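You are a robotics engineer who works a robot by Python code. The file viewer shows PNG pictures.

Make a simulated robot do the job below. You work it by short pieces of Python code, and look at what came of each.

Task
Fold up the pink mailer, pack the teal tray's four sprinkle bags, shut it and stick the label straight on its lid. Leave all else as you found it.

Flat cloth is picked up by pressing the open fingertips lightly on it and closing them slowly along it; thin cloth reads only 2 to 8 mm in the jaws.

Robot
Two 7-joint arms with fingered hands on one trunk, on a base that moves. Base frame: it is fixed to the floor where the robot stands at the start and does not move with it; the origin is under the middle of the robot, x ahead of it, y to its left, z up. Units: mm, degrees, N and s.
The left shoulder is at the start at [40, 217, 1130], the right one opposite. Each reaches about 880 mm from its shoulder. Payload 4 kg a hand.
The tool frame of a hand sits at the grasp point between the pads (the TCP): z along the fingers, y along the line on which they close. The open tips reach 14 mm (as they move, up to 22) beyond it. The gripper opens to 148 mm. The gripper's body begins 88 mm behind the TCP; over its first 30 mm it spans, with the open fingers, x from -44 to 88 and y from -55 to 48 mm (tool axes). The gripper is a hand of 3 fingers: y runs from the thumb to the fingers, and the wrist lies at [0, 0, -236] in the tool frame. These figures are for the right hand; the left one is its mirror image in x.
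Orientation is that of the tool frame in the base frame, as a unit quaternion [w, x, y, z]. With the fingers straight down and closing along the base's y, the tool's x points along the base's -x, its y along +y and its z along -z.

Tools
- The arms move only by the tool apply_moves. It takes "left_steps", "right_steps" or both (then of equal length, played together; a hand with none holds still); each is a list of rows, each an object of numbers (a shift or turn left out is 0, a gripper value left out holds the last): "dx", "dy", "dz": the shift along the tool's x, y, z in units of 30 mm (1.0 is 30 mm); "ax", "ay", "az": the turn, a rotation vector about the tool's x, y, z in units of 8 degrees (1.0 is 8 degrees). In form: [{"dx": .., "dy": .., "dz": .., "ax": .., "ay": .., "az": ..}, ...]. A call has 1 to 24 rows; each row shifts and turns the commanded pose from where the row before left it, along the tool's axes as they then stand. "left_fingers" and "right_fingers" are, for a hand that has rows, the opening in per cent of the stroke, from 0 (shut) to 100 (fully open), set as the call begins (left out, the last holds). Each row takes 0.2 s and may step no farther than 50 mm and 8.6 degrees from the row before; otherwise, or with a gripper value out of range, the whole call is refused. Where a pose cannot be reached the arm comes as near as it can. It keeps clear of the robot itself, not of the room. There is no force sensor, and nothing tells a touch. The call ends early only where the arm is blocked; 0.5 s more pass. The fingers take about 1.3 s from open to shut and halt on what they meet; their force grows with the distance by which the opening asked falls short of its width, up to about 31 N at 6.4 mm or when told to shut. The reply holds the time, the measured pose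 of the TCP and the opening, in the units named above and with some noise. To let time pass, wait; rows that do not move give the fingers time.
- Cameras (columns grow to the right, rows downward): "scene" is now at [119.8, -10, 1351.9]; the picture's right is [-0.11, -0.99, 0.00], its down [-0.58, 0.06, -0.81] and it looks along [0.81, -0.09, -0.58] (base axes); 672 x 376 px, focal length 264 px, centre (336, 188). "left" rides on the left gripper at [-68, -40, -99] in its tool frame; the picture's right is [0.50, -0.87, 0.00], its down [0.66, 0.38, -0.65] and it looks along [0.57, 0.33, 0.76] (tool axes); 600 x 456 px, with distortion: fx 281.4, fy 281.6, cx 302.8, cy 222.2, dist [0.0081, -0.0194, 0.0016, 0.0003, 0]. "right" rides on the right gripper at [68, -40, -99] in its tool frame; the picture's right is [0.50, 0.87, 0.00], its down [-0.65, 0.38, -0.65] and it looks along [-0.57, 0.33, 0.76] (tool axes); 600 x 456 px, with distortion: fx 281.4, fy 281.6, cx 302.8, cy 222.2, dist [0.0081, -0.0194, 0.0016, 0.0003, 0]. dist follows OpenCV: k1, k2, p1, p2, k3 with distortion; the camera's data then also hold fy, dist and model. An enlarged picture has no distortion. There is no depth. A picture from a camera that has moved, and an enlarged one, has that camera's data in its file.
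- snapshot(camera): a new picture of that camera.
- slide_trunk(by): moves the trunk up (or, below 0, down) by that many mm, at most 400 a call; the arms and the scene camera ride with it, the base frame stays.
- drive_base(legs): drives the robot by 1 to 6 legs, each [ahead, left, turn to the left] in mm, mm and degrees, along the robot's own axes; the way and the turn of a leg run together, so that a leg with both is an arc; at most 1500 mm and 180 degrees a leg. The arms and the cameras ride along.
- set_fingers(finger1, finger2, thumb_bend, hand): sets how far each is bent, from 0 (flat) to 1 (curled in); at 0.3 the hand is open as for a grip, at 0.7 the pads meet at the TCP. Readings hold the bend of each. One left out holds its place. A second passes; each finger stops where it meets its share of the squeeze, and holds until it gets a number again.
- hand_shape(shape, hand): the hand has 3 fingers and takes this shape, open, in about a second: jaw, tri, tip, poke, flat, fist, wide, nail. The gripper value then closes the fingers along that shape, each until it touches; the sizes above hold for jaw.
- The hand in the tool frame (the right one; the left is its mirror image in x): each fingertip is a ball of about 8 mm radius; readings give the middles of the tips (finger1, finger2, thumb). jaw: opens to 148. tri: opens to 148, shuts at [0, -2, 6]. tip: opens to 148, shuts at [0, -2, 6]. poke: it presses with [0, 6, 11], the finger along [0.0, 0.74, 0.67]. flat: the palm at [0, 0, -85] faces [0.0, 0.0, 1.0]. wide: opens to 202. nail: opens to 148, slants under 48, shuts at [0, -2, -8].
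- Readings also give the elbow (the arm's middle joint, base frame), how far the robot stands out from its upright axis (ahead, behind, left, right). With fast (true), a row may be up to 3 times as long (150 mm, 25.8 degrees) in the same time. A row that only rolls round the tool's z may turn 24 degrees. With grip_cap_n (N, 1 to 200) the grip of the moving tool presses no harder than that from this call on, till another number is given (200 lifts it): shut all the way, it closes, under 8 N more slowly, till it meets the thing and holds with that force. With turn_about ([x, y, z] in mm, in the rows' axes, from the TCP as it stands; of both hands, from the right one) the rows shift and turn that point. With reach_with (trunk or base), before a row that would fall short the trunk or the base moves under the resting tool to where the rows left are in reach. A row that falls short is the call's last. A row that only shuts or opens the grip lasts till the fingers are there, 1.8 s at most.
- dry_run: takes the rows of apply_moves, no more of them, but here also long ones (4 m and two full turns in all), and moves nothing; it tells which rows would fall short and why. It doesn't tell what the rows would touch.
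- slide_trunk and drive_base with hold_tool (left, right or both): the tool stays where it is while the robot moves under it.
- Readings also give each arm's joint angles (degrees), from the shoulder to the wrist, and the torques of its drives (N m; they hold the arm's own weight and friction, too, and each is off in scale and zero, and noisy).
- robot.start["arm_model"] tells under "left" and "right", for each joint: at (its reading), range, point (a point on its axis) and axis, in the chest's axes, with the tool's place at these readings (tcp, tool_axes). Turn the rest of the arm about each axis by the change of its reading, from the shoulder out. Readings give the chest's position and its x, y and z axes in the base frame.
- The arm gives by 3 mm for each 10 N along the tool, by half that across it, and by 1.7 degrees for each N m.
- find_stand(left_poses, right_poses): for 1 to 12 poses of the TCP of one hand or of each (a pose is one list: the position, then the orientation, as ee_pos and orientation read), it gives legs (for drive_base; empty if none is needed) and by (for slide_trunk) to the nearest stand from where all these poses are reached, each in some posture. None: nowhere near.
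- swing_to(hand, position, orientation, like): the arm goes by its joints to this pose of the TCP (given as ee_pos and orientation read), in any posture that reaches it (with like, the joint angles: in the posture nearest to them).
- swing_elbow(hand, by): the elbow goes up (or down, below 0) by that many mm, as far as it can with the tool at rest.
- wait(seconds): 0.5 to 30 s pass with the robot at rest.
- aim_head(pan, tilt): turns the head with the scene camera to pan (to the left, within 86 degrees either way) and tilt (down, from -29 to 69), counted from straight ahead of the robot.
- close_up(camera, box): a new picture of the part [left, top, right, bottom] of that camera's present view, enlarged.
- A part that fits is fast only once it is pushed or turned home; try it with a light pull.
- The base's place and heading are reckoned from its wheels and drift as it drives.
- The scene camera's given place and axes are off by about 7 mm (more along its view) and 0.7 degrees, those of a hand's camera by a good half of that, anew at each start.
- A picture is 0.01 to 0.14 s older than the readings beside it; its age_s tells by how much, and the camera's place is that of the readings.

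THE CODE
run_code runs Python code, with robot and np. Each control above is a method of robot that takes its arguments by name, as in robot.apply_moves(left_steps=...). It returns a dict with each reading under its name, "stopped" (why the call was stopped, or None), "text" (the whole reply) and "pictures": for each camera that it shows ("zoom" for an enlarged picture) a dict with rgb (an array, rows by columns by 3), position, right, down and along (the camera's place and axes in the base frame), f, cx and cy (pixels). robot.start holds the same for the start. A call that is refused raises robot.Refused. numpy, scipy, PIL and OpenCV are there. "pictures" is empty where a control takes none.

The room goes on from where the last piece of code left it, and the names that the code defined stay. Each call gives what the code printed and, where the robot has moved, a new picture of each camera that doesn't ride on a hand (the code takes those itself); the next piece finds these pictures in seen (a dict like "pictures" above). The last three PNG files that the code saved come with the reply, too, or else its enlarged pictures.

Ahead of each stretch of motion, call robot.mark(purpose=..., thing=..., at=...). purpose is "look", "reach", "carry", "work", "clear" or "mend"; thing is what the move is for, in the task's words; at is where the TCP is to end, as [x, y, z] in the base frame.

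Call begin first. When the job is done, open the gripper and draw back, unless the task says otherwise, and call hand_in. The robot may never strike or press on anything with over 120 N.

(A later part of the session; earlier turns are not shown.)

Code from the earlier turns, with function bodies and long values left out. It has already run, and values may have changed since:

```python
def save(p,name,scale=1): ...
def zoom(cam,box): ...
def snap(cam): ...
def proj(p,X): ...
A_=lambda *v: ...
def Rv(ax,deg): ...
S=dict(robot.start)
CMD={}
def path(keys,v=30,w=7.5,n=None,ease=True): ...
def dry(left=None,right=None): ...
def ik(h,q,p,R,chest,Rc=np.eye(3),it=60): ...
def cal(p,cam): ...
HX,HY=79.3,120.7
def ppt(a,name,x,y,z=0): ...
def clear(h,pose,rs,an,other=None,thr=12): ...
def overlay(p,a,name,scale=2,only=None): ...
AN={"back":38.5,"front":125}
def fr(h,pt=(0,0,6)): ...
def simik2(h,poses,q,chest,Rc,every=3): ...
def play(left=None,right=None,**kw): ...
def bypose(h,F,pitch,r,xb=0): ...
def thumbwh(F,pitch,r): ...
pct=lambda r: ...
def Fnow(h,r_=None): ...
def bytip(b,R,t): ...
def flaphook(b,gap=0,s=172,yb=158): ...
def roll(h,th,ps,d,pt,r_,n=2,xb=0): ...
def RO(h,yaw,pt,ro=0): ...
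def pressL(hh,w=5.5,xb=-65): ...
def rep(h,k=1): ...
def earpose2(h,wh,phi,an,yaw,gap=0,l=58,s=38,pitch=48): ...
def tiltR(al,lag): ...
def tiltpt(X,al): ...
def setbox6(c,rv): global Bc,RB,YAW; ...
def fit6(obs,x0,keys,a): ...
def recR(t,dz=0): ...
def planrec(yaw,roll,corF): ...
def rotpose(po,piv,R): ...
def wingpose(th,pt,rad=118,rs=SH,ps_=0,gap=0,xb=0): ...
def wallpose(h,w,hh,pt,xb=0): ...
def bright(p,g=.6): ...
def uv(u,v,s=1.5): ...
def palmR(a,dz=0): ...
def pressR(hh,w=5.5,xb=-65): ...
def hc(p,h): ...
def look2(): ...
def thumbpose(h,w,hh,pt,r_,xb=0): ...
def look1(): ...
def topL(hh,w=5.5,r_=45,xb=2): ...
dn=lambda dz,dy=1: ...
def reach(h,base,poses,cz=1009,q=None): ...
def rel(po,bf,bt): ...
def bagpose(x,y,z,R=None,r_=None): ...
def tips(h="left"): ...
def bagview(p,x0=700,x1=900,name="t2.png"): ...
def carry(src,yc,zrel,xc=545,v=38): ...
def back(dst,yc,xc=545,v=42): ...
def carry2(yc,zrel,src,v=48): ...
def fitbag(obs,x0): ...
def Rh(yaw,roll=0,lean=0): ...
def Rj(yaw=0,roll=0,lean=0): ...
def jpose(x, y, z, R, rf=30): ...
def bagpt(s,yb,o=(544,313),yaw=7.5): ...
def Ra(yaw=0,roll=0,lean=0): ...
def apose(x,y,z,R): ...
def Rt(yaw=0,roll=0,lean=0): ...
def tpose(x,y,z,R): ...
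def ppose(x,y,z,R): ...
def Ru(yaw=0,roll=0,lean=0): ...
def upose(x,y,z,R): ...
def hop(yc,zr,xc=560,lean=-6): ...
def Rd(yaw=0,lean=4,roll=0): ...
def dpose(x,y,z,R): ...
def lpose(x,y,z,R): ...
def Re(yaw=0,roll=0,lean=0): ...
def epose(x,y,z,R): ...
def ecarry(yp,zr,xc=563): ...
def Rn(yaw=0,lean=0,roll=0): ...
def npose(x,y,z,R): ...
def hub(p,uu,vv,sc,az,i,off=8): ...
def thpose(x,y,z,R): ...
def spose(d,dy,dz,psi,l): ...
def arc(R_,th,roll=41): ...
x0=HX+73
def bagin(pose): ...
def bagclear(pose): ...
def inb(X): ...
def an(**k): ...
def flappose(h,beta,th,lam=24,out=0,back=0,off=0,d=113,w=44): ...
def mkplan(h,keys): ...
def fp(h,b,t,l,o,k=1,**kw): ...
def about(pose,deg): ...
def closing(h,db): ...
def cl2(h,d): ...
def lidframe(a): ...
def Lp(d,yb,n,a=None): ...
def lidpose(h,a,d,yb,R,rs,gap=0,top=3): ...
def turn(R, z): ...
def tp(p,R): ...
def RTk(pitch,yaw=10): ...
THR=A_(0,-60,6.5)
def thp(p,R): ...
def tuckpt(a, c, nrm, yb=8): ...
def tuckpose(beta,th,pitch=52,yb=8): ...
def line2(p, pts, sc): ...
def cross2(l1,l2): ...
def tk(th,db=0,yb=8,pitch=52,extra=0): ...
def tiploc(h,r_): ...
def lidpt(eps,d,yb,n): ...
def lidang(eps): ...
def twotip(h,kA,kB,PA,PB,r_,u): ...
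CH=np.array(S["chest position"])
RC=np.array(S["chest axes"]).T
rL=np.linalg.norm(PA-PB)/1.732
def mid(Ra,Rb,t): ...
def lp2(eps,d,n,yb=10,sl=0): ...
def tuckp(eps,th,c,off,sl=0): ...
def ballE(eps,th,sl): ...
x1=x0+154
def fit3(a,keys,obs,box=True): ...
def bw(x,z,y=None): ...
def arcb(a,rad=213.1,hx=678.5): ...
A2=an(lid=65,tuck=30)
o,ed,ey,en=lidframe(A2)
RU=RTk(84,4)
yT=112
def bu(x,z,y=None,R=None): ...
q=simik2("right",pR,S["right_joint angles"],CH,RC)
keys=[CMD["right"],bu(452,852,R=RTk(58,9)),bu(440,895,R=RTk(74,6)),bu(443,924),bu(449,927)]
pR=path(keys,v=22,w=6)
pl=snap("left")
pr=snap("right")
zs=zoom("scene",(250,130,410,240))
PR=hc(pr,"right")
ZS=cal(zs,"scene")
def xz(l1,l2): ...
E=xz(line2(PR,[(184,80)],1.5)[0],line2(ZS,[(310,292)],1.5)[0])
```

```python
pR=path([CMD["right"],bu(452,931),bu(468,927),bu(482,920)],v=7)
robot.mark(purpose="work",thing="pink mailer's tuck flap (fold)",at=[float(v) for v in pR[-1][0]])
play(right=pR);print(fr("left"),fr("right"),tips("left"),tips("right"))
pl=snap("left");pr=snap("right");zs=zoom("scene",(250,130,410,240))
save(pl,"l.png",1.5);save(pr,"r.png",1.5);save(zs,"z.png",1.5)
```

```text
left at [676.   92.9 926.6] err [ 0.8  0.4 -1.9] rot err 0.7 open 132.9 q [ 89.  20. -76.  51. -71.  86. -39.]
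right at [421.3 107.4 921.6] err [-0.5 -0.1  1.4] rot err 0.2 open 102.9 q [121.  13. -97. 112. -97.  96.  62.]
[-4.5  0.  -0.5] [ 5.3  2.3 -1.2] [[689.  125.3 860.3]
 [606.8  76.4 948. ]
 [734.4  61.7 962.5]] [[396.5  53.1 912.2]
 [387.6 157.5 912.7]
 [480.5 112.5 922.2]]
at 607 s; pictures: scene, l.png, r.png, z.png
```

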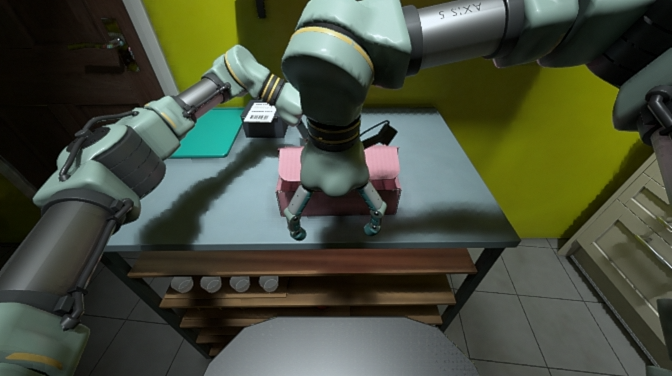

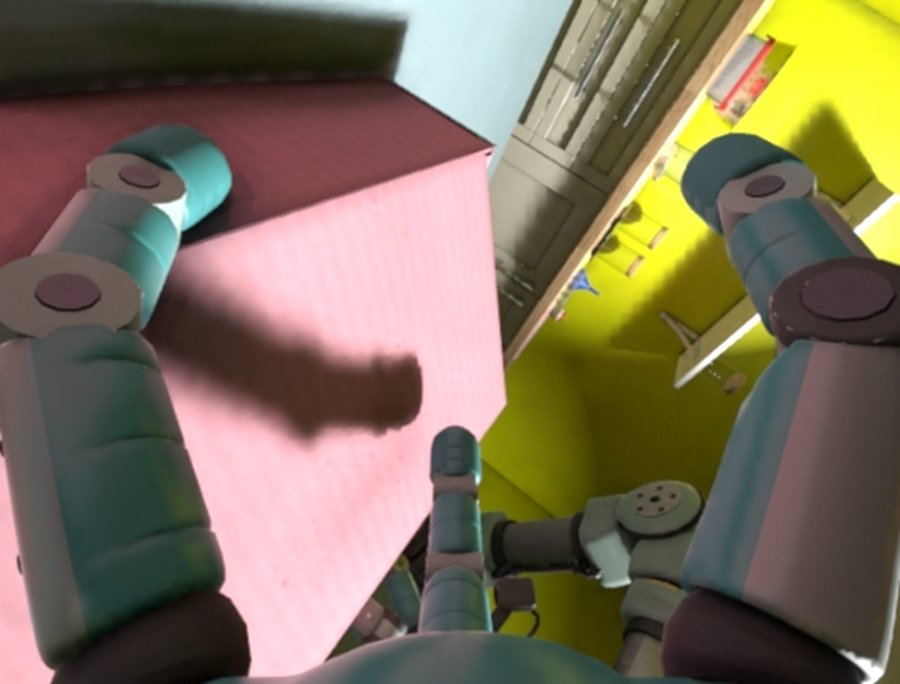

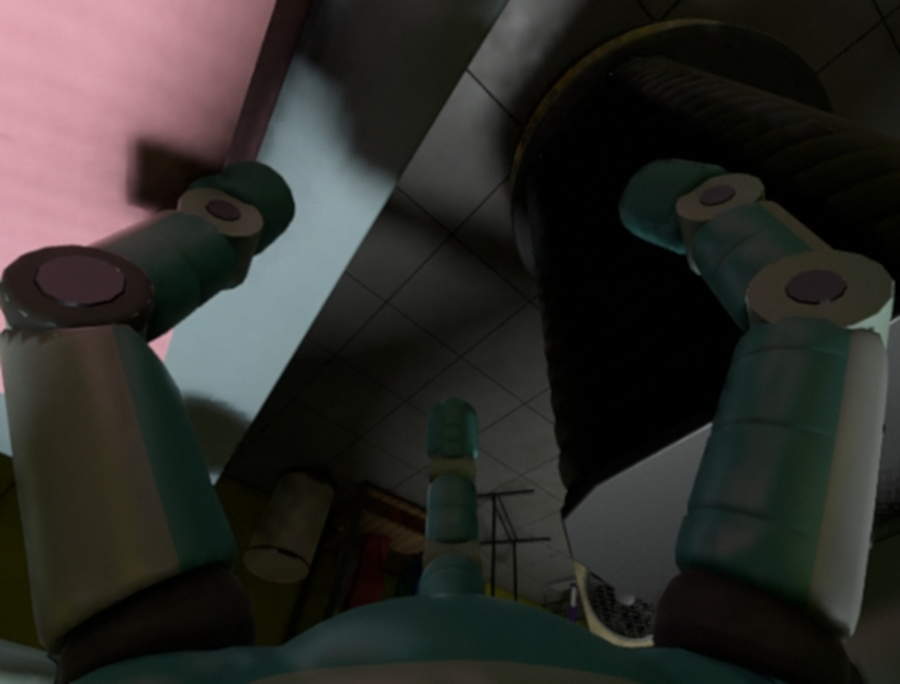

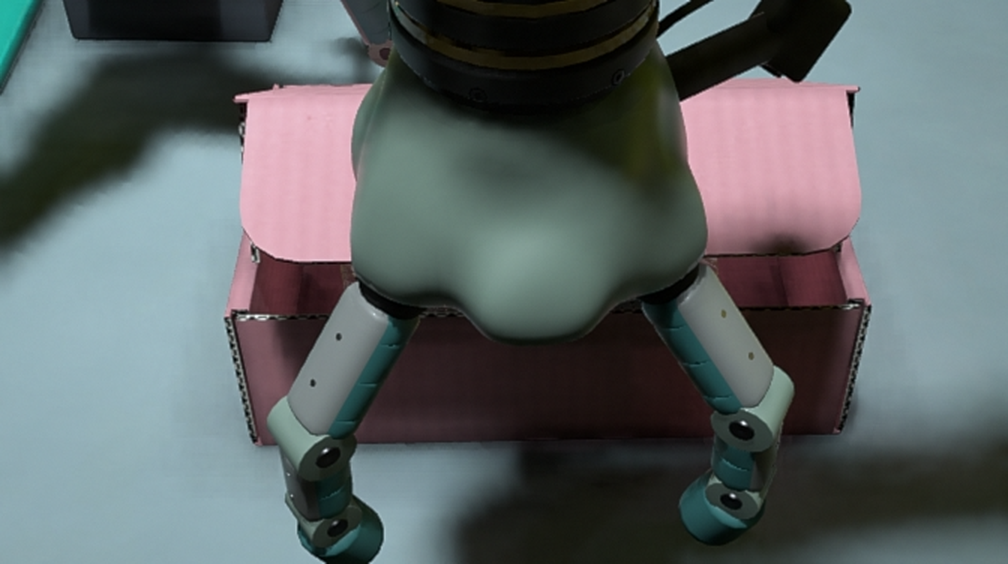

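```python
PL=hc(pl,"left");PR=hc(pr,"right");ZS=cal(zs,"scene")
obs=[(PL,1.5,1,"back",HX,-120,-3,393,82),(PL,1.5,1,"lid",x0,-111.5,-3,486,151),(PL,1.5,1,"lid",x1,-111.5,-3,507,404),
(ZS,1.5,.6,"front",-HX,120,-3,260,445),(ZS,1.5,.6,"front",-HX,-120,-3,836,434),(ZS,1.5,.6,"front",-HX-73.5,120,-3,235,318),(ZS,1.5,.6,"front",-HX-73.5,-120,-3,862,310),(ZS,1.5,.6,"lid",x1,111.5,-3,235,98),(ZS,1.5,.6,"lid",x1,-111.5,-3,859,89),
(ZS,1.5,.6,"tuck",x1+68,86,-3,295,260),(ZS,1.5,.6,"tuck",x1+68,-86,-3,800,252)]
A2=an(lid=56,tuck=60);fit3(A2,["lid","back","front","tuck"],obs)
o,ed,ey,en=lidframe(A2);print(o,np.degrees(np.arcsin(ed[2])))
print("crease",ppt(A2,"lid",x1,10,0),"edge",ppt(A2,"tuck",x1+68,10,-3),"wall",ppt(A2,"front",-HX-73.5,10,-3))
print("edge tri",xz(line2(PR,[(252,80)],1.5)[0],line2(ZS,[(520,256)],1.5)[0]))
t=tips("left")[1];print((t-o)@ed,(t-o)@en,(t-o)@ey)
overlay(PL,A2,"l.png",1.5);overlay(PR,A2,"r.png",1.5);overlay(ZS,A2,"z.png",1.5)
```

```text
{'lid': 60.7, 'back': 88.8, 'front': 89.5, 'tuck': 50.3} [603.5  97.9 801. ] -0.1 [-10.4  -3.8   3.6   1.2  -4.8   0.5   0.9  -1.1  -0.4   3.4  -0.3  -1.5   1.    1.1   2.1  -4.5  -0.   -1.1  -0.7  -0.6   4.9   2.4]
[684.3  97.8 874. ] 30.435324281374335
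crease [551.6 108.  952. ] edge [486.6 108.1 931.7] wall [520.6 108.1 874.5]
edge tri [481.8  98.1 936.5]
104.30317871564567 -24.533334577344025 -21.569311795568332
at 607 s; pictures: l.png, r.png, z.png
```

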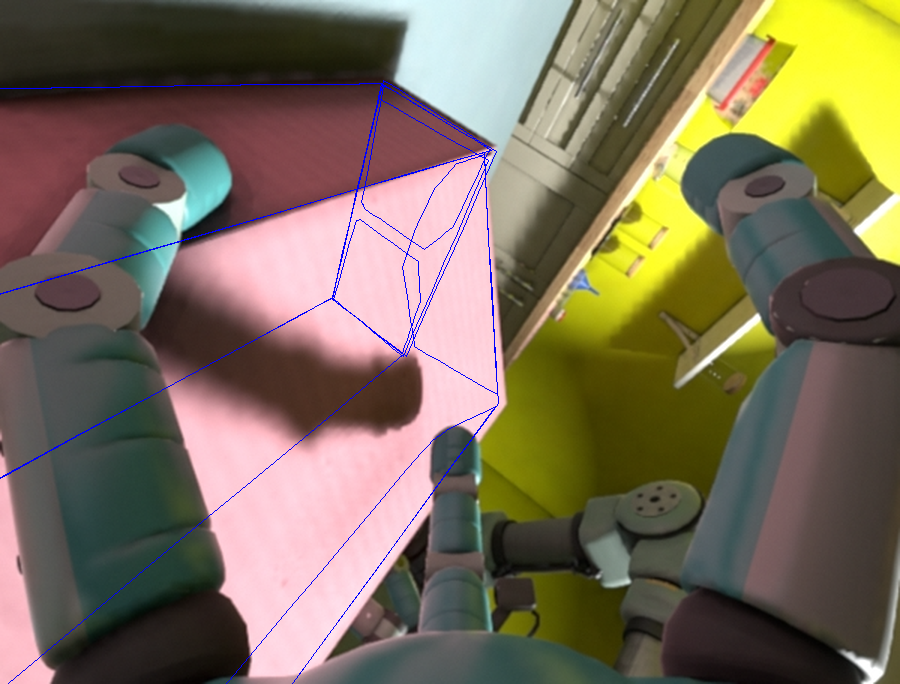

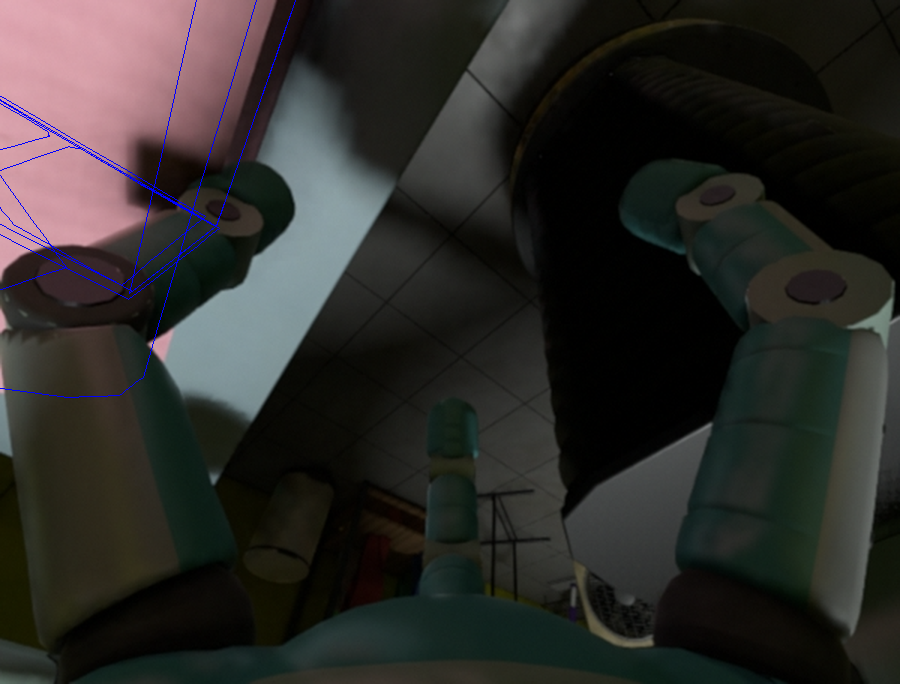

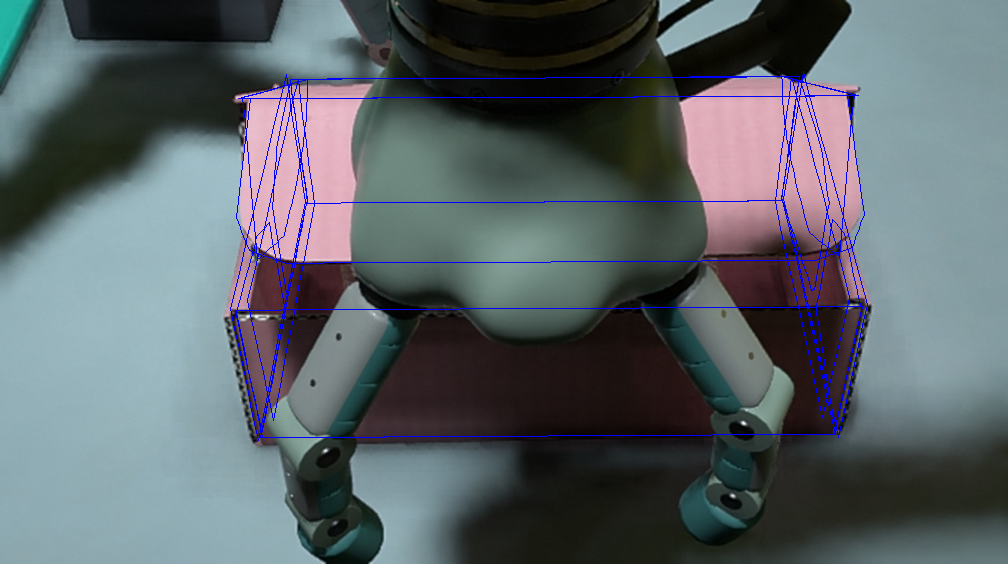

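```python
AN.update(A2)
pR=path([CMD["right"],bu(505,909),bu(527,901)],v=9)
robot.mark(purpose="work",thing="pink mailer's tuck flap (fold)",at=[float(v) for v in pR[-1][0]])
play(right=pR);print(fr("left"),fr("right"),tips("left"),tips("right"))
pl=snap("left");pr=snap("right");zs=zoom("scene",(250,130,410,240))
save(pl,"l.png",1.5);save(pr,"r.png",1.5);save(zs,"z.png",1.5)
```

```text
left at [674.7  93.1 927. ] err [-0.5  0.6 -1.5] rot err 0.5 open 133.3 q [ 89.  20. -76.  51. -71.  86. -39.]
right at [467.4 106.  901.1] err [ 0.6 -1.5 -0.1] rot err 0.3 open 104.7 q [ 118.   12. -100.  105.  -99.   95.   55.]
[-3.5  0.6 -0.5] [3.4 2.3 0.9] [[683.6 125.6 859.9]
 [605.3  76.3 949.9]
 [733.3  62.2 962.8]] [[442.4  51.7 891.9]
 [433.8 156.2 892.2]
 [528.4 110.2 901.8]]
at 609 s; pictures: scene, l.png, r.png, z.png
```

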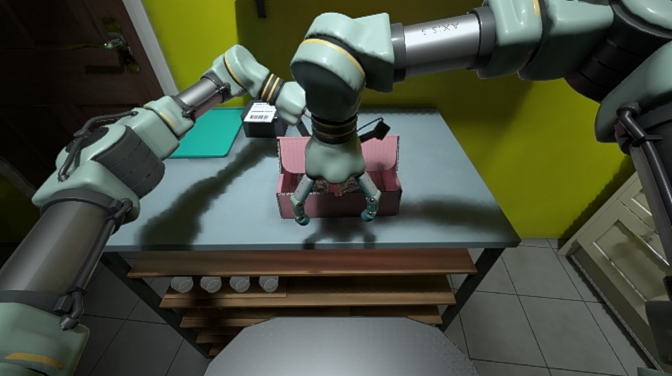

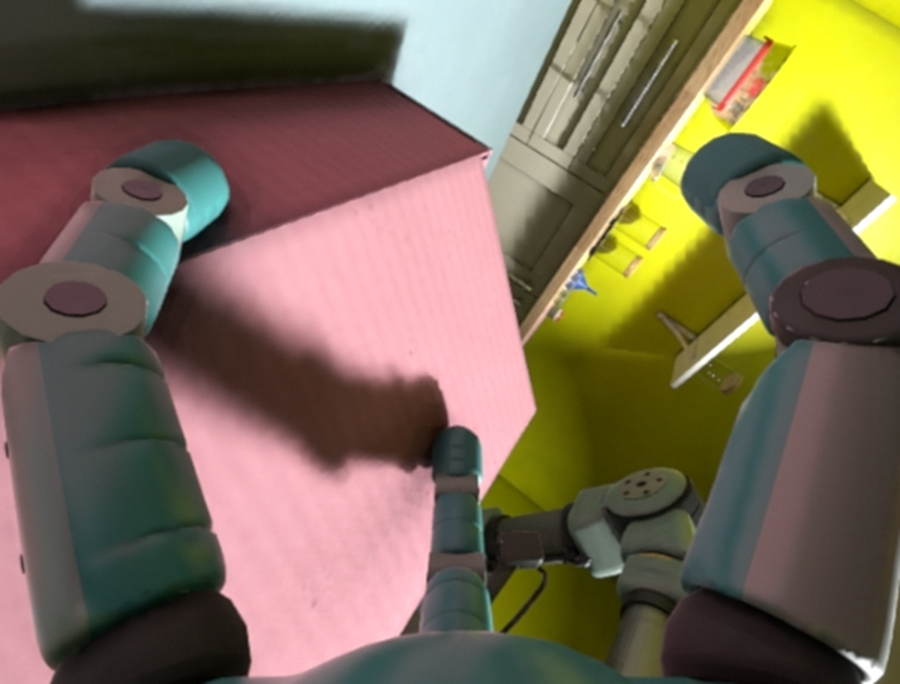

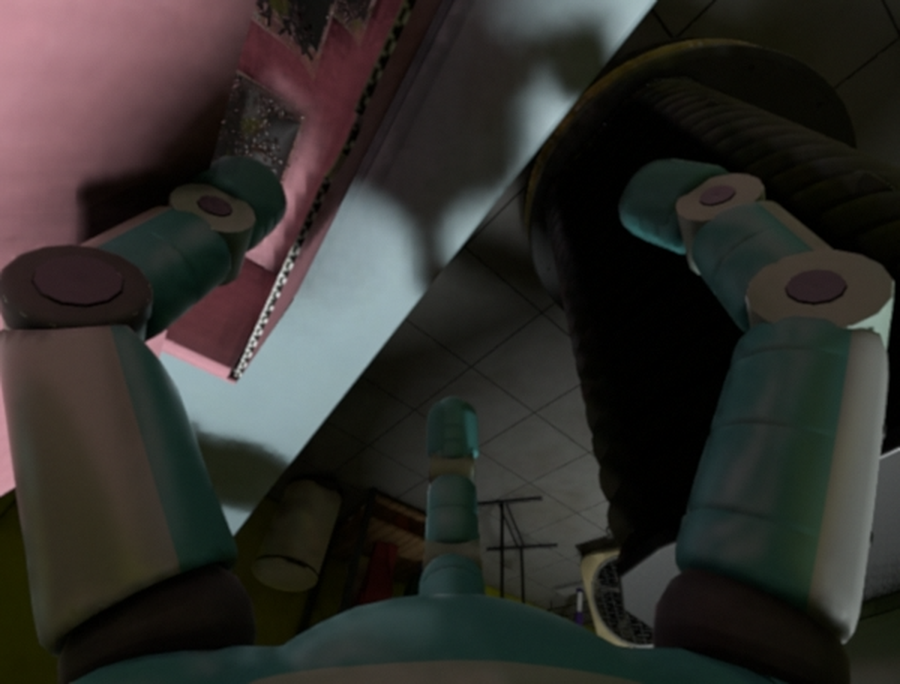

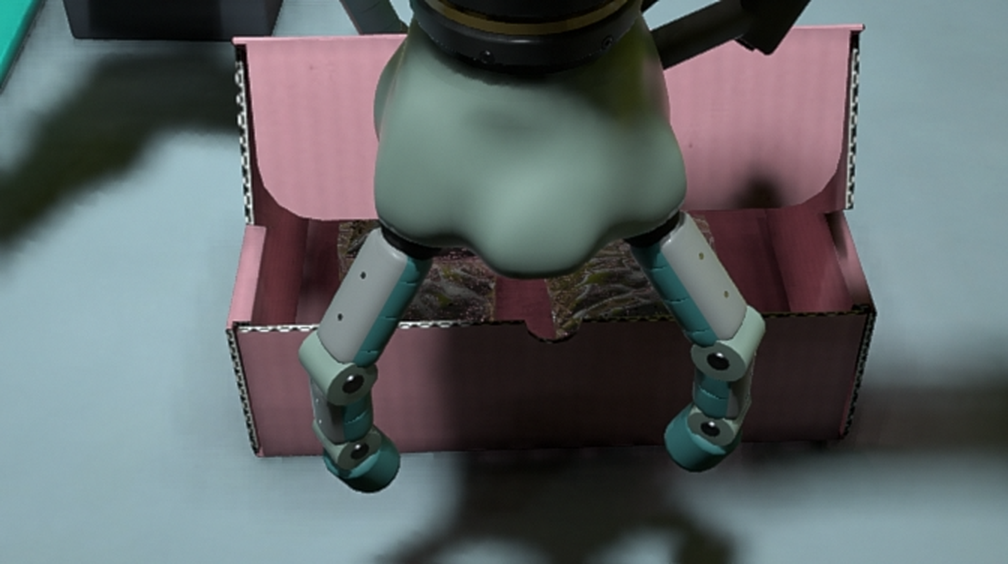

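```python
PL=hc(pl,"left");PR=hc(pr,"right");ZS=cal(zs,"scene")
obs=[(PL,1.5,1,"back",HX,-120,-3,388,84),(PL,1.5,1,"lid",x0,-111.5,-3,482,155),(PL,1.5,1,"lid",x1,-111.5,-3,536,411),
(ZS,1.5,.8,"front",-HX,120,-3,260,457),(ZS,1.5,.8,"front",-HX,-120,-3,840,439),(ZS,1.5,.8,"front",-HX-73.5,120,-3,236,331),(ZS,1.5,.8,"front",-HX-73.5,-120,-3,866,317),(ZS,1.5,.8,"lid",x1,111.5,-3,233,41),(ZS,1.5,.8,"lid",x1,-111.5,-3,864,27),
(ZS,1.5,.6,"tuck",x1+68,86,-3,315,219),(ZS,1.5,.6,"tuck",x1+68,-86,-3,785,208),(PR,1.5,1,"front",-HX-73.5,120,-3,239,379)]
A2=an(lid=52,tuck=98);fit3(A2,["lid","back","front","tuck"],obs)
o,ed,ey,en=lidframe(A2);print(o,np.degrees(np.arcsin(ed[2])))
print("crease",ppt(A2,"lid",x1,10,0),"edge",ppt(A2,"tuck",x1+68,10,-3),"wall inner",ppt(A2,"front",-HX-73.5,10,0))
print("edge tri",xz(line2(PR,[(234,80)],1.5)[0],line2(ZS,[(540,213)],1.5)[0]),"wall tri",xz(line2(PR,[(330,170)],1.5)[0],line2(ZS,[(500,322)],1.5)[0]))
for t in tips("left"): print((t-o)@ed,(t-o)@en,(t-o)@ey,t-o)
overlay(PL,A2,"l.png",1.5);overlay(PR,A2,"r.png",1.5);overlay(ZS,A2,"z.png",1.5)
```

```text
{'lid': 50.3, 'back': 90.3, 'front': 88.8, 'tuck': 116.9} [598.6  98.3 801. ] 1.2 [-9.4 -5.4  1.1  1.7 -4.8 -0.2  2.3  0.2  0.4  4.  -0.6  0.2  3.2  0.6  0.9 -3.8  0.7 -1.4  4.7  0.8 -3.3  2.  -2.1  2.1]
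[677.5  99.9 874. ] 39.393187866710285
crease [558.4 107.4 971.7] edge [540.7 107.  906. ] wall inner [517.6 106.5 874.5]
edge tri [532.5  96.8 914.3] wall tri [516.5  96.5 874.7]
-14.023362144278238 6.709465298820811 25.504736383719706 [  6.   25.6 -14.1]
104.36338791880956 -12.469189345791431 -22.083146690889443 [-72.3 -23.6  75.9]
13.94328372943905 -103.50743718298278 -38.871898553893324 [ 55.7 -37.7  88.8]
at 609 s; pictures: l.png, r.png, z.png
```

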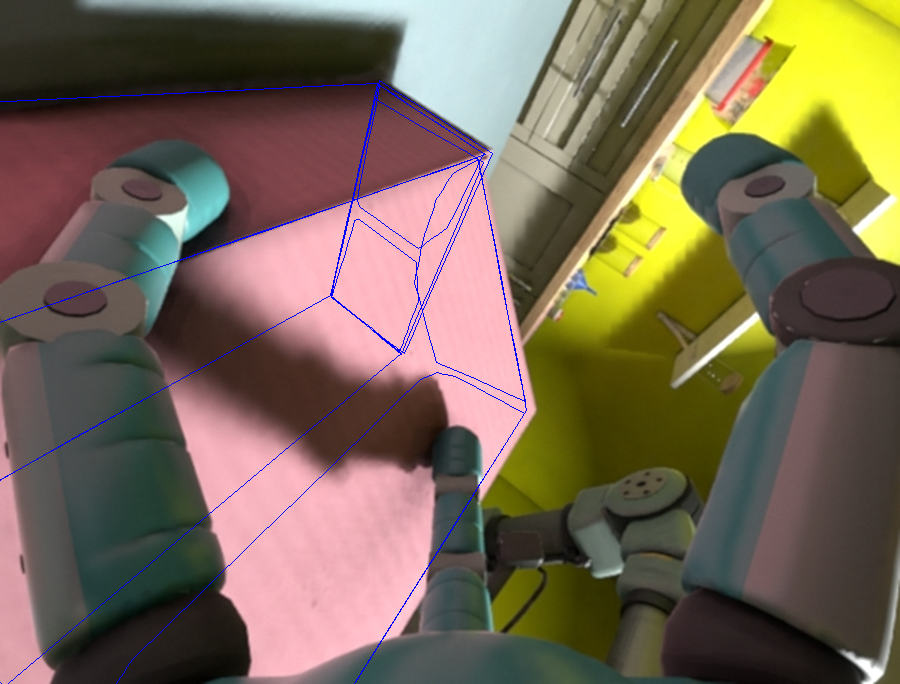

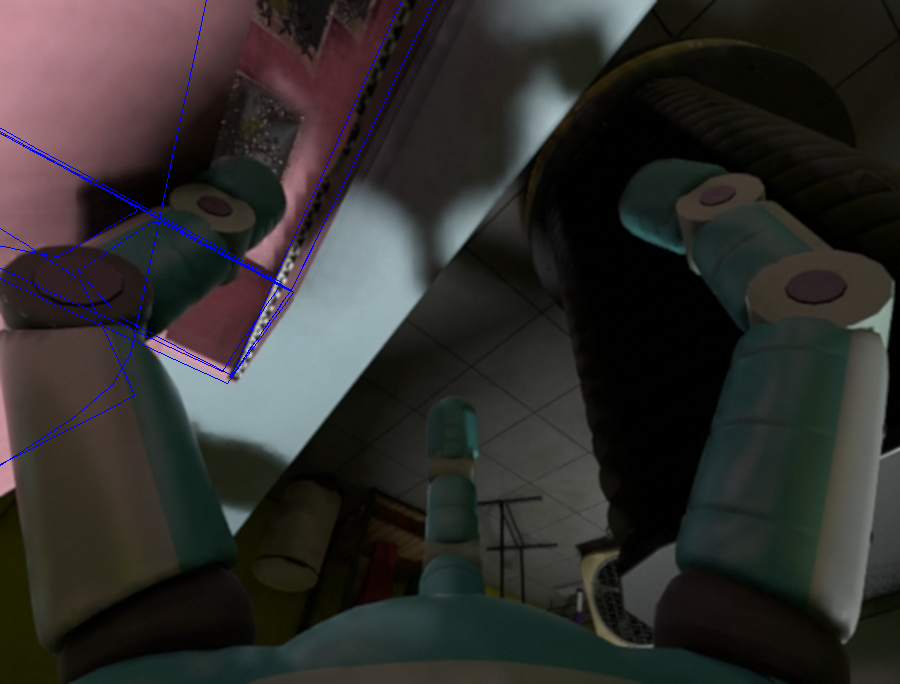

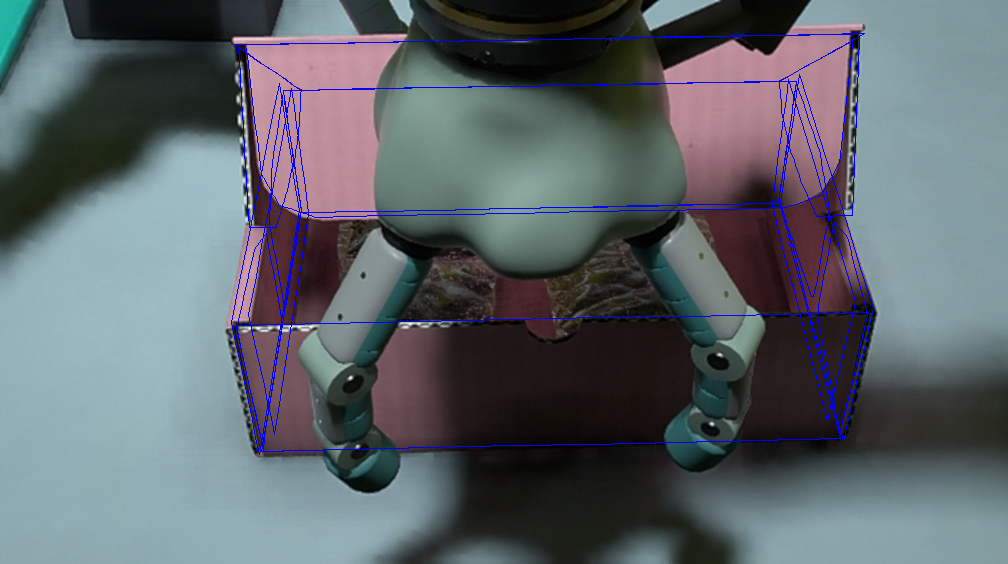

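```python
AN.update(A2);AN["tuck"]=108
L0=CMD["left"];PBc=L0[0]+L0[1]@tiploc("left",rL)["f1"]
def lowL(a):
    p,R=rotpose(L0,PBc,Rv(-ey,a));return p+A_(a*0.13,0,0),R
for a,e in ((0,39.4),(10,28.7),(19,19),(28,9),(37,-1)):
    print(a,lowL(a)[0].round(0),clear("left",lowL(a),(rL,)*3,an(lid=90-e-.3),thr=15),ik("left",S["left_joint angles"],*lowL(a),CH,RC)[:2])
pL=path([lowL(a) for a in (0,5,10,15,19.5)],n=9)
pR=path([CMD["right"],bu(523,895,R=RTk(80,4)),bu(519.5,891,R=RTk(75,4)),bu(517,891,R=RTk(72,4))],n=9)
for l,r_,e in zip(pL,pR,np.linspace(38,19,9)): print(clear("right",r_,(60,)*3,an(lid=90-e,tuck=103),other=("left",l,(rL,)*3),thr=12))
robot.mark(purpose="work",thing="pink mailer's lid (lower it, tuck inside the front wall)",at=[float(v) for v in pL[-1][0]])
play(left=pL,right=pR);print(fr("left"),fr("right"),tips("left"),tips("right"))
pl=snap("left");pr=snap("right");zs=zoom("scene",(250,130,410,240))
save(pl,"l.png",1.5);save(pr,"r.png",1.5);save(zs,"z.png",1.5)
```

```text
0 [675.  92. 929.] back:-4(f1T) lid:-0(f1m) (array([ 89.1,  18.4, -76.5,  47.7, -71.3,  87.6, -40.4]), np.float64(0.004829769813864553))
10 [665.  92. 926.] back:-2(f1d) lid:-1(f1m) (array([ 86.9,  24.2, -74.6,  62.7, -73.5,  75.3, -35.7]), np.float64(0.000289198643396652))
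19 [656.  92. 921.] back:-2(f1m) lid:-2(f1m) (array([ 84.9,  28.2, -73.7,  73.3, -76.5,  65.8, -33. ]), np.float64(0.0007729548724723793))
28 [649.  92. 916.] back:-4(f1m) lid:-4(f1m) (array([ 83. ,  31.5, -73.5,  82.1, -80.5,  57. , -31. ]), np.float64(0.0005687354616026142))
37 [642.  92. 909.] back:-5(f1m) lid:-5(f1m) (array([ 80.9,  34.2, -73.9,  89.4, -85.3,  48.6, -29.2]), np.float64(0.07139721985018291))
tuck:-10(thd)
tuck:-10(thd)
front:11(thT) tuck:-11(thT)
front:9(thT) tuck:-9(thT)
front:7(thT) tuck:-8(thT)
front:6(thT) tuck:-6(thT)
front:6(thT) tuck:-4(thT)
front:5(thT) tuck:-3(thT)
front:5(thT) lid:10(thm) tuck:-2(thT)
left at [654.7  93.1 928.4] err [-1.3  1.1  7.3] rot err 1.8 open 131.6 q [ 85.  29. -73.  75. -76.  66. -31.]
right at [456.4 106.3 874.9] err [-1.8 -0.3 -3.7] rot err 1.3 open 103.5 q [ 118.   13. -102.  118. -112.   90.   72.]
[  0.4  -4.  -14.8] [5.8 1.7 9.9] [[684.3 125.5 866.6]
 [584.7  73.2 935.4]
 [699.9  63.  980.6]] [[434.6  51.8 860.4]
 [424.1 156.1 860.5]
 [512.2 111.5 886.1]]
at 611 s; pictures: scene, l.png, r.png, z.png
```

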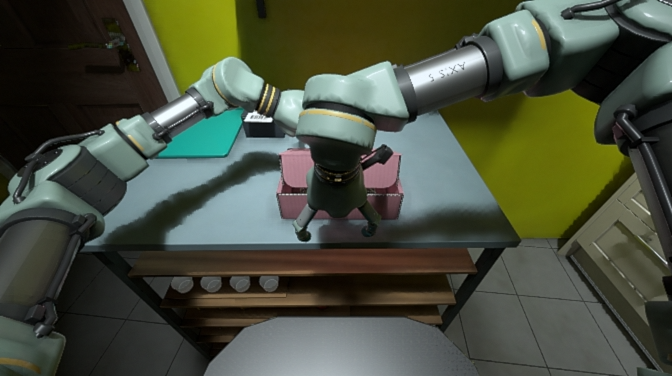

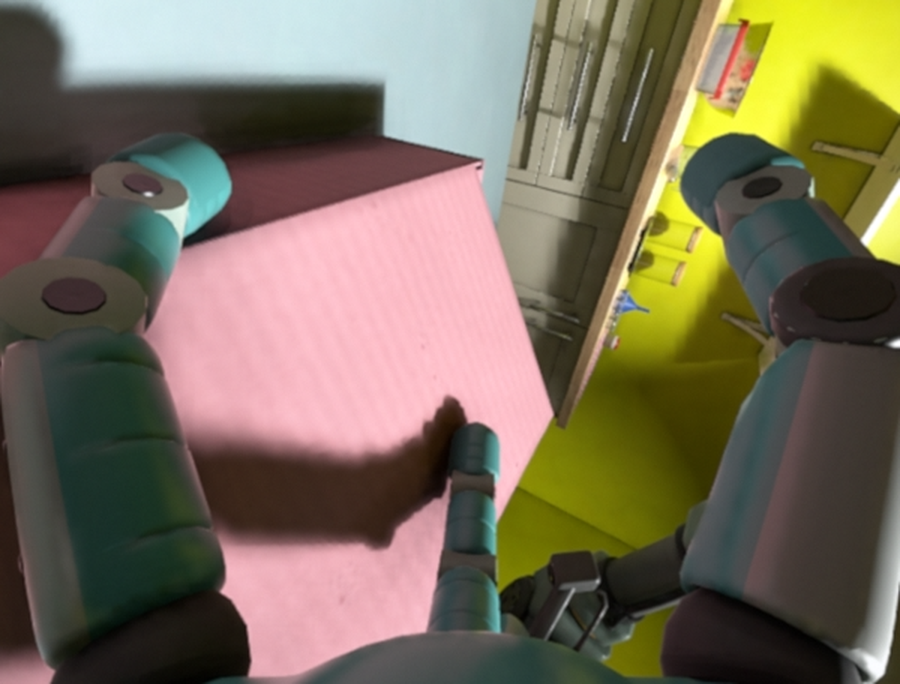

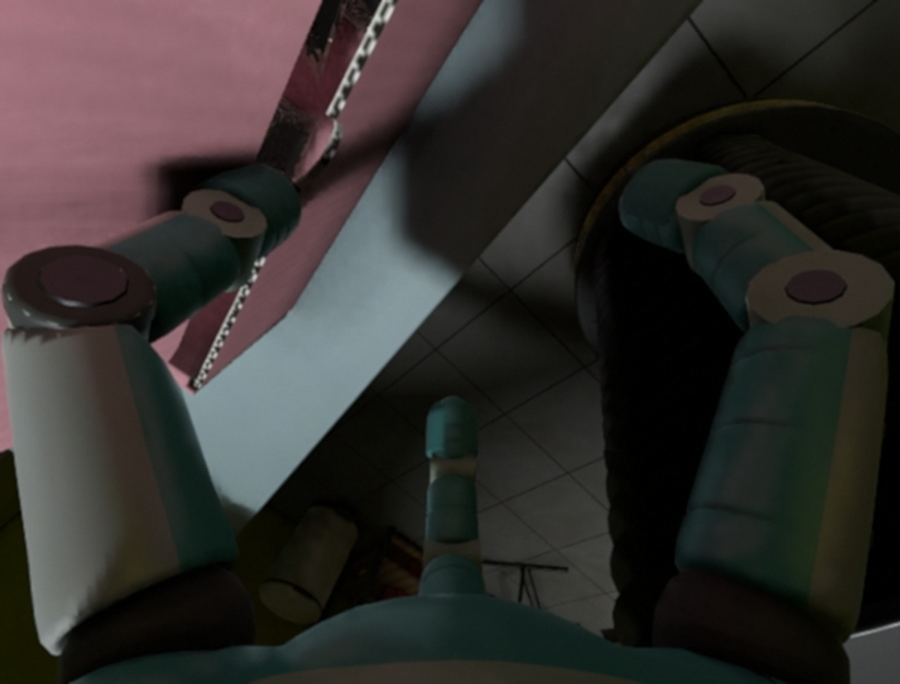

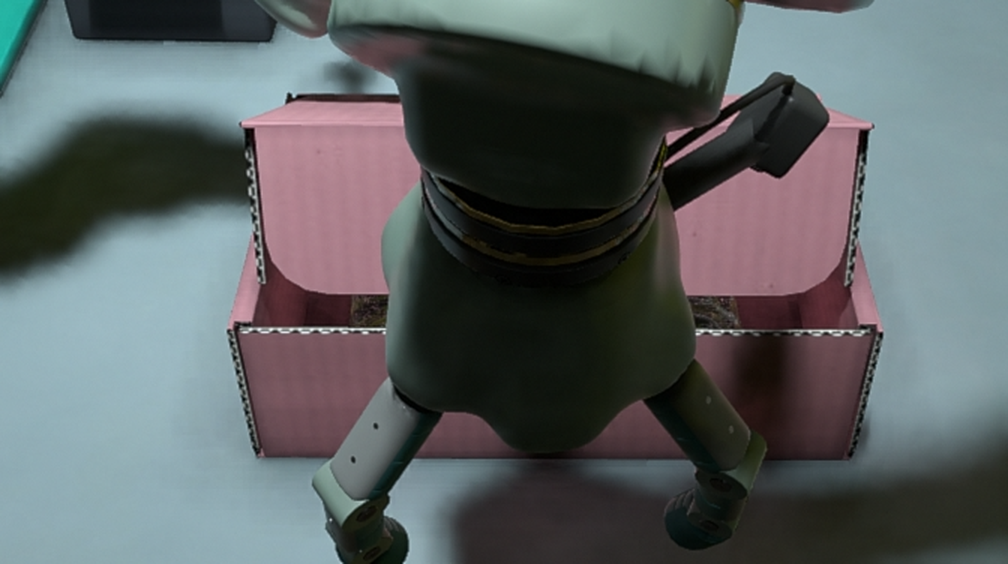

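```python
z=zoom("right",(95,60,235,200));zz=bright(z,0.6) if True else z
print(type(zz))
save(zz if isinstance(zz,dict) else {"rgb":zz},"z.png",1.6)
PL=hc(pl,"left");PR=hc(pr,"right");ZS=cal(zs,"scene")
obs=[(PL,1.5,1,"back",HX,-120,-3,383,137),(PL,1.5,1,"lid",x0,-111.5,-3,475,162),(PL,1.5,1,"lid",x1,-111.5,-3,555,418),
(ZS,1.5,.8,"front",-HX,120,-3,260,458),(ZS,1.5,.8,"front",-HX,-120,-3,848,459),(ZS,1.5,.8,"front",-HX-73.5,120,-3,238,334),(ZS,1.5,.8,"front",-HX-73.5,-120,-3,874,336),(ZS,1.5,.8,"lid",x1,111.5,-3,241,124),(ZS,1.5,.8,"lid",x1,-111.5,-3,873,125),
(ZS,1.5,.6,"tuck",x1+68,86,-3,315,292),(ZS,1.5,.6,"tuck",x1+68,-86,-3,790,294),(PR,1.5,1,"front",-HX-73.5,120,-3,199,390),(PR,1.5,1,"front",-HX,120,-3,290,313)]
A2=an(lid=62,tuck=98);fit3(A2,["lid","back","front","tuck"],obs)
o,ed,ey,en=lidframe(A2);print(o,np.degrees(np.arcsin(ed[2])))
print("crease",ppt(A2,"lid",x1,10,0),"edge",ppt(A2,"tuck",x1+68,10,-3),"wall inner",ppt(A2,"front",-HX-73.5,10,0))
print("edge tri",xz(line2(PR,[(288,80)],1.5)[0],line2(ZS,[(540,293)],1.5)[0]),"wall tri",xz(line2(PR,[(360,62)],1.5)[0],line2(ZS,[(540,332)],1.5)[0]))
print(proj(PR,tips("right")[2])*1.5)
```

```text
<class 'dict'>
{'lid': 60.3, 'back': 90.6, 'front': 88.8, 'tuck': 109.4} [592.1  94.7 801. ] -1.1 [-13.3  -3.8   0.1   4.8  -6.4  -3.2   3.2   1.4  -1.3   4.3  -1.2  -0.2   2.3   1.8   1.   -4.4   1.3  -2.6   8.4   1.5  -3.7   2.1  -4.9   4.6
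   1.7  -3.5]
[670.7  93.2 874. ] 29.150301208510843
crease [536.4 105.8 949. ] edge [521.9 106.1 882.5] wall inner [511.4 106.3 874.5]
edge tri [512.8  96.3 891.9] wall tri [507.8  96.3 876.8]
[[252.1 204.3]]
at 611 s; pictures: z.png
```

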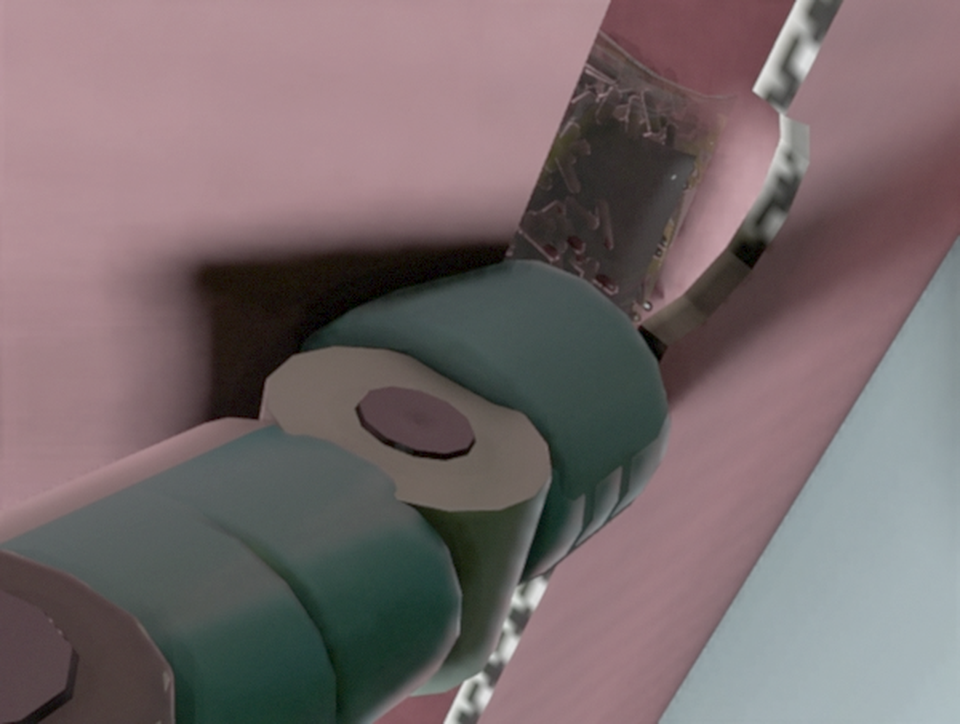

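```python
pR=path([CMD["right"],bu(516.5,891,R=RTk(80,4)),bu(513.5,891,R=RTk(89,4))],n=6)
robot.mark(purpose="work",thing="pink mailer's tuck flap (guide it in behind the front wall)",at=[float(v) for v in pR[-1][0]])
play(right=pR);print(fr("left"),fr("right"),tips("left"),tips("right"))
pl=snap("left");pr=snap("right");zs=zoom("scene",(250,130,410,240))
save(pl,"l.png",1.5);save(pr,"r.png",1.5);save(zs,"z.png",1.5)
```

```text
left at [654.5  91.7 929. ] err [-1.5 -0.3  7.9] rot err 2.7 open 133.1 q [ 85.  29. -73.  75. -76.  65. -30.]
right at [449.4 108.9 889.9] err [-4.1 -0.  -6.6] rot err 2.2 open 105.8 q [ 116.   12. -100.  102.  -95.   97.   53.]
[ -0.4   0.5 -19. ] [ 7.8 -1.2 14.3] [[684.  123.7 868.2]
 [581.1  73.4 932.4]
 [700.6  62.2 980.7]] [[422.6  55.  884.1]
 [415.7 159.6 884.9]
 [511.6 112.5 882.7]]
at 613 s; pictures: scene, l.png, r.png, z.png
```

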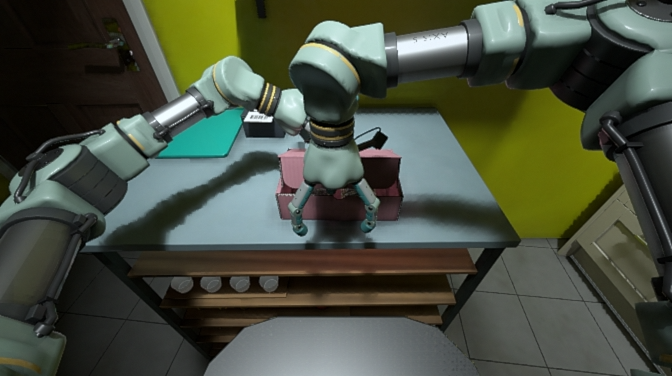

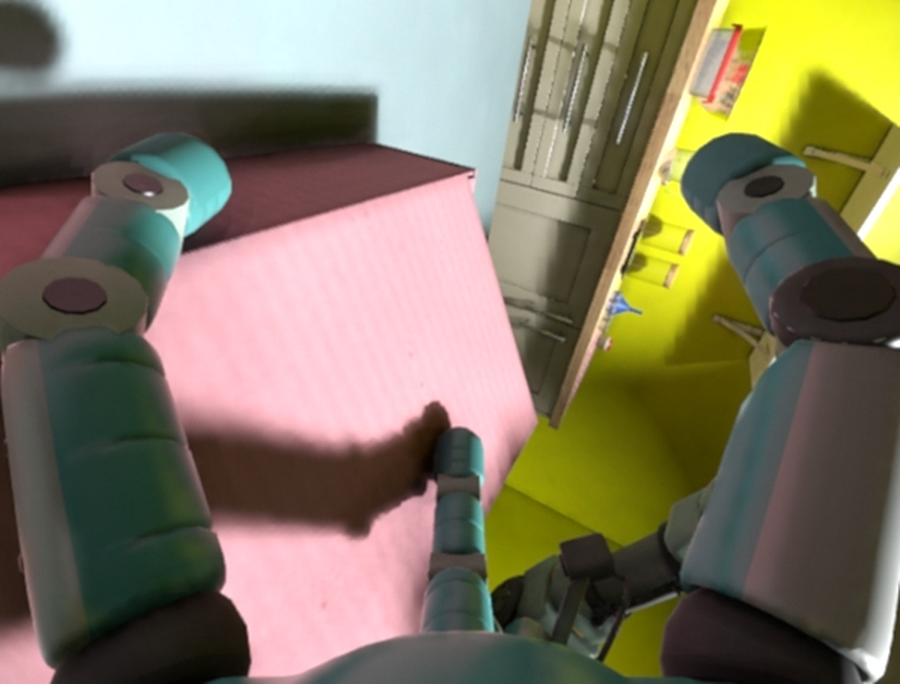

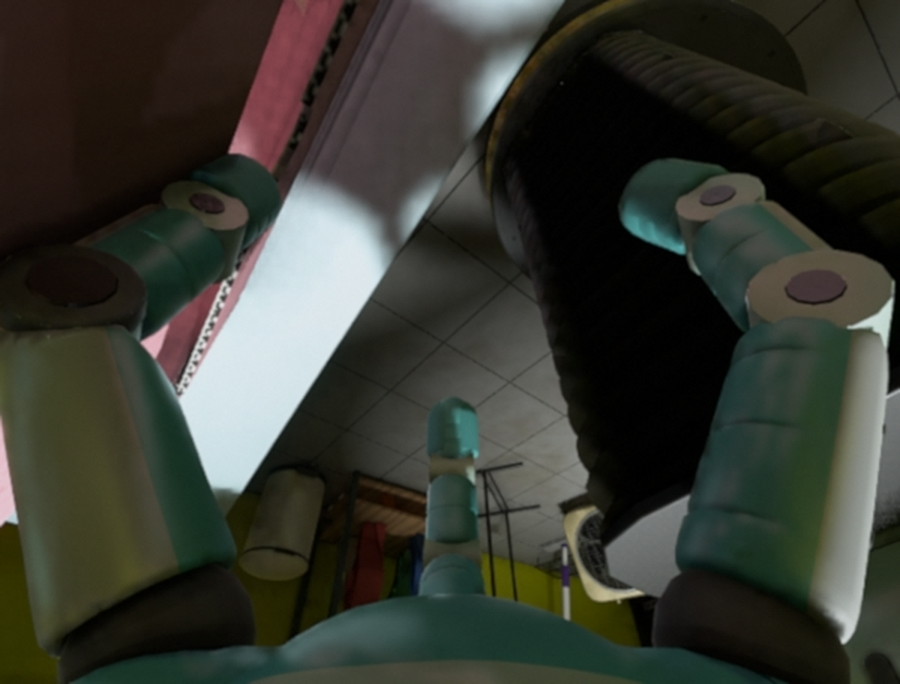

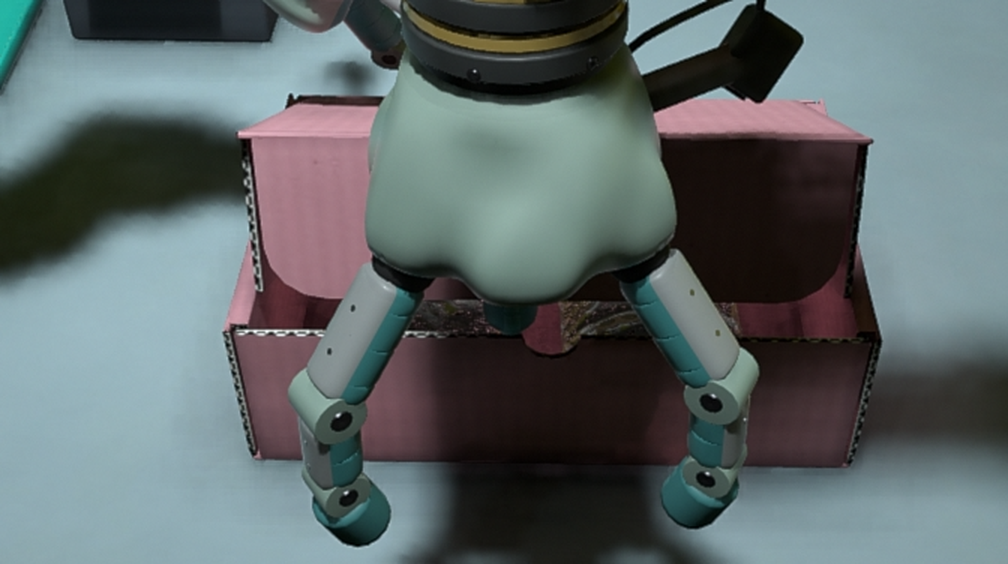

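```python
pR=path([CMD["right"],bu(513,891,R=RTk(100,4))],n=5)
print(clear("right",pR[-1],(60,)*3,an(lid=62,tuck=108),other=("left",CMD["left"],(rL,)*3),thr=25))
play(right=pR);print(fr("left"),fr("right"),tips("left"),tips("right"))
pl=snap("left");pr=snap("right");zs=zoom("scene",(250,130,410,240))
save(pl,"l.png",1.5);save(bright(pr),"r.png",1.5);save(zs,"z.png",1.5)
```

```text
front:5(thT) lid:-1(thK) tuck:-5(thK) hand:36(thK/f2K)
left at [655.3  91.  923.3] err [-0.7 -1.   2.2] rot err 0.7 open 133.1 q [ 85.  29. -73.  76. -77.  65. -32.]
right at [454.8 110.8 908.2] err [-0.3  1.7  0.4] rot err 0.3 open 104.2 q [ 115.   10. -101.   92.  -88.  104.   41.]
[-3.5  0.8 -5.8] [6.8 1.7 0.4] [[689.7 123.2 866.9]
 [575.6  87.5 906.8]
 [698.4  59.5 976.4]] [[426.9  57.2 906.9]
 [421.3 161.9 908.2]
 [513.2 113.2 892.4]]
at 615 s; pictures: scene, l.png, r.png, z.png
```

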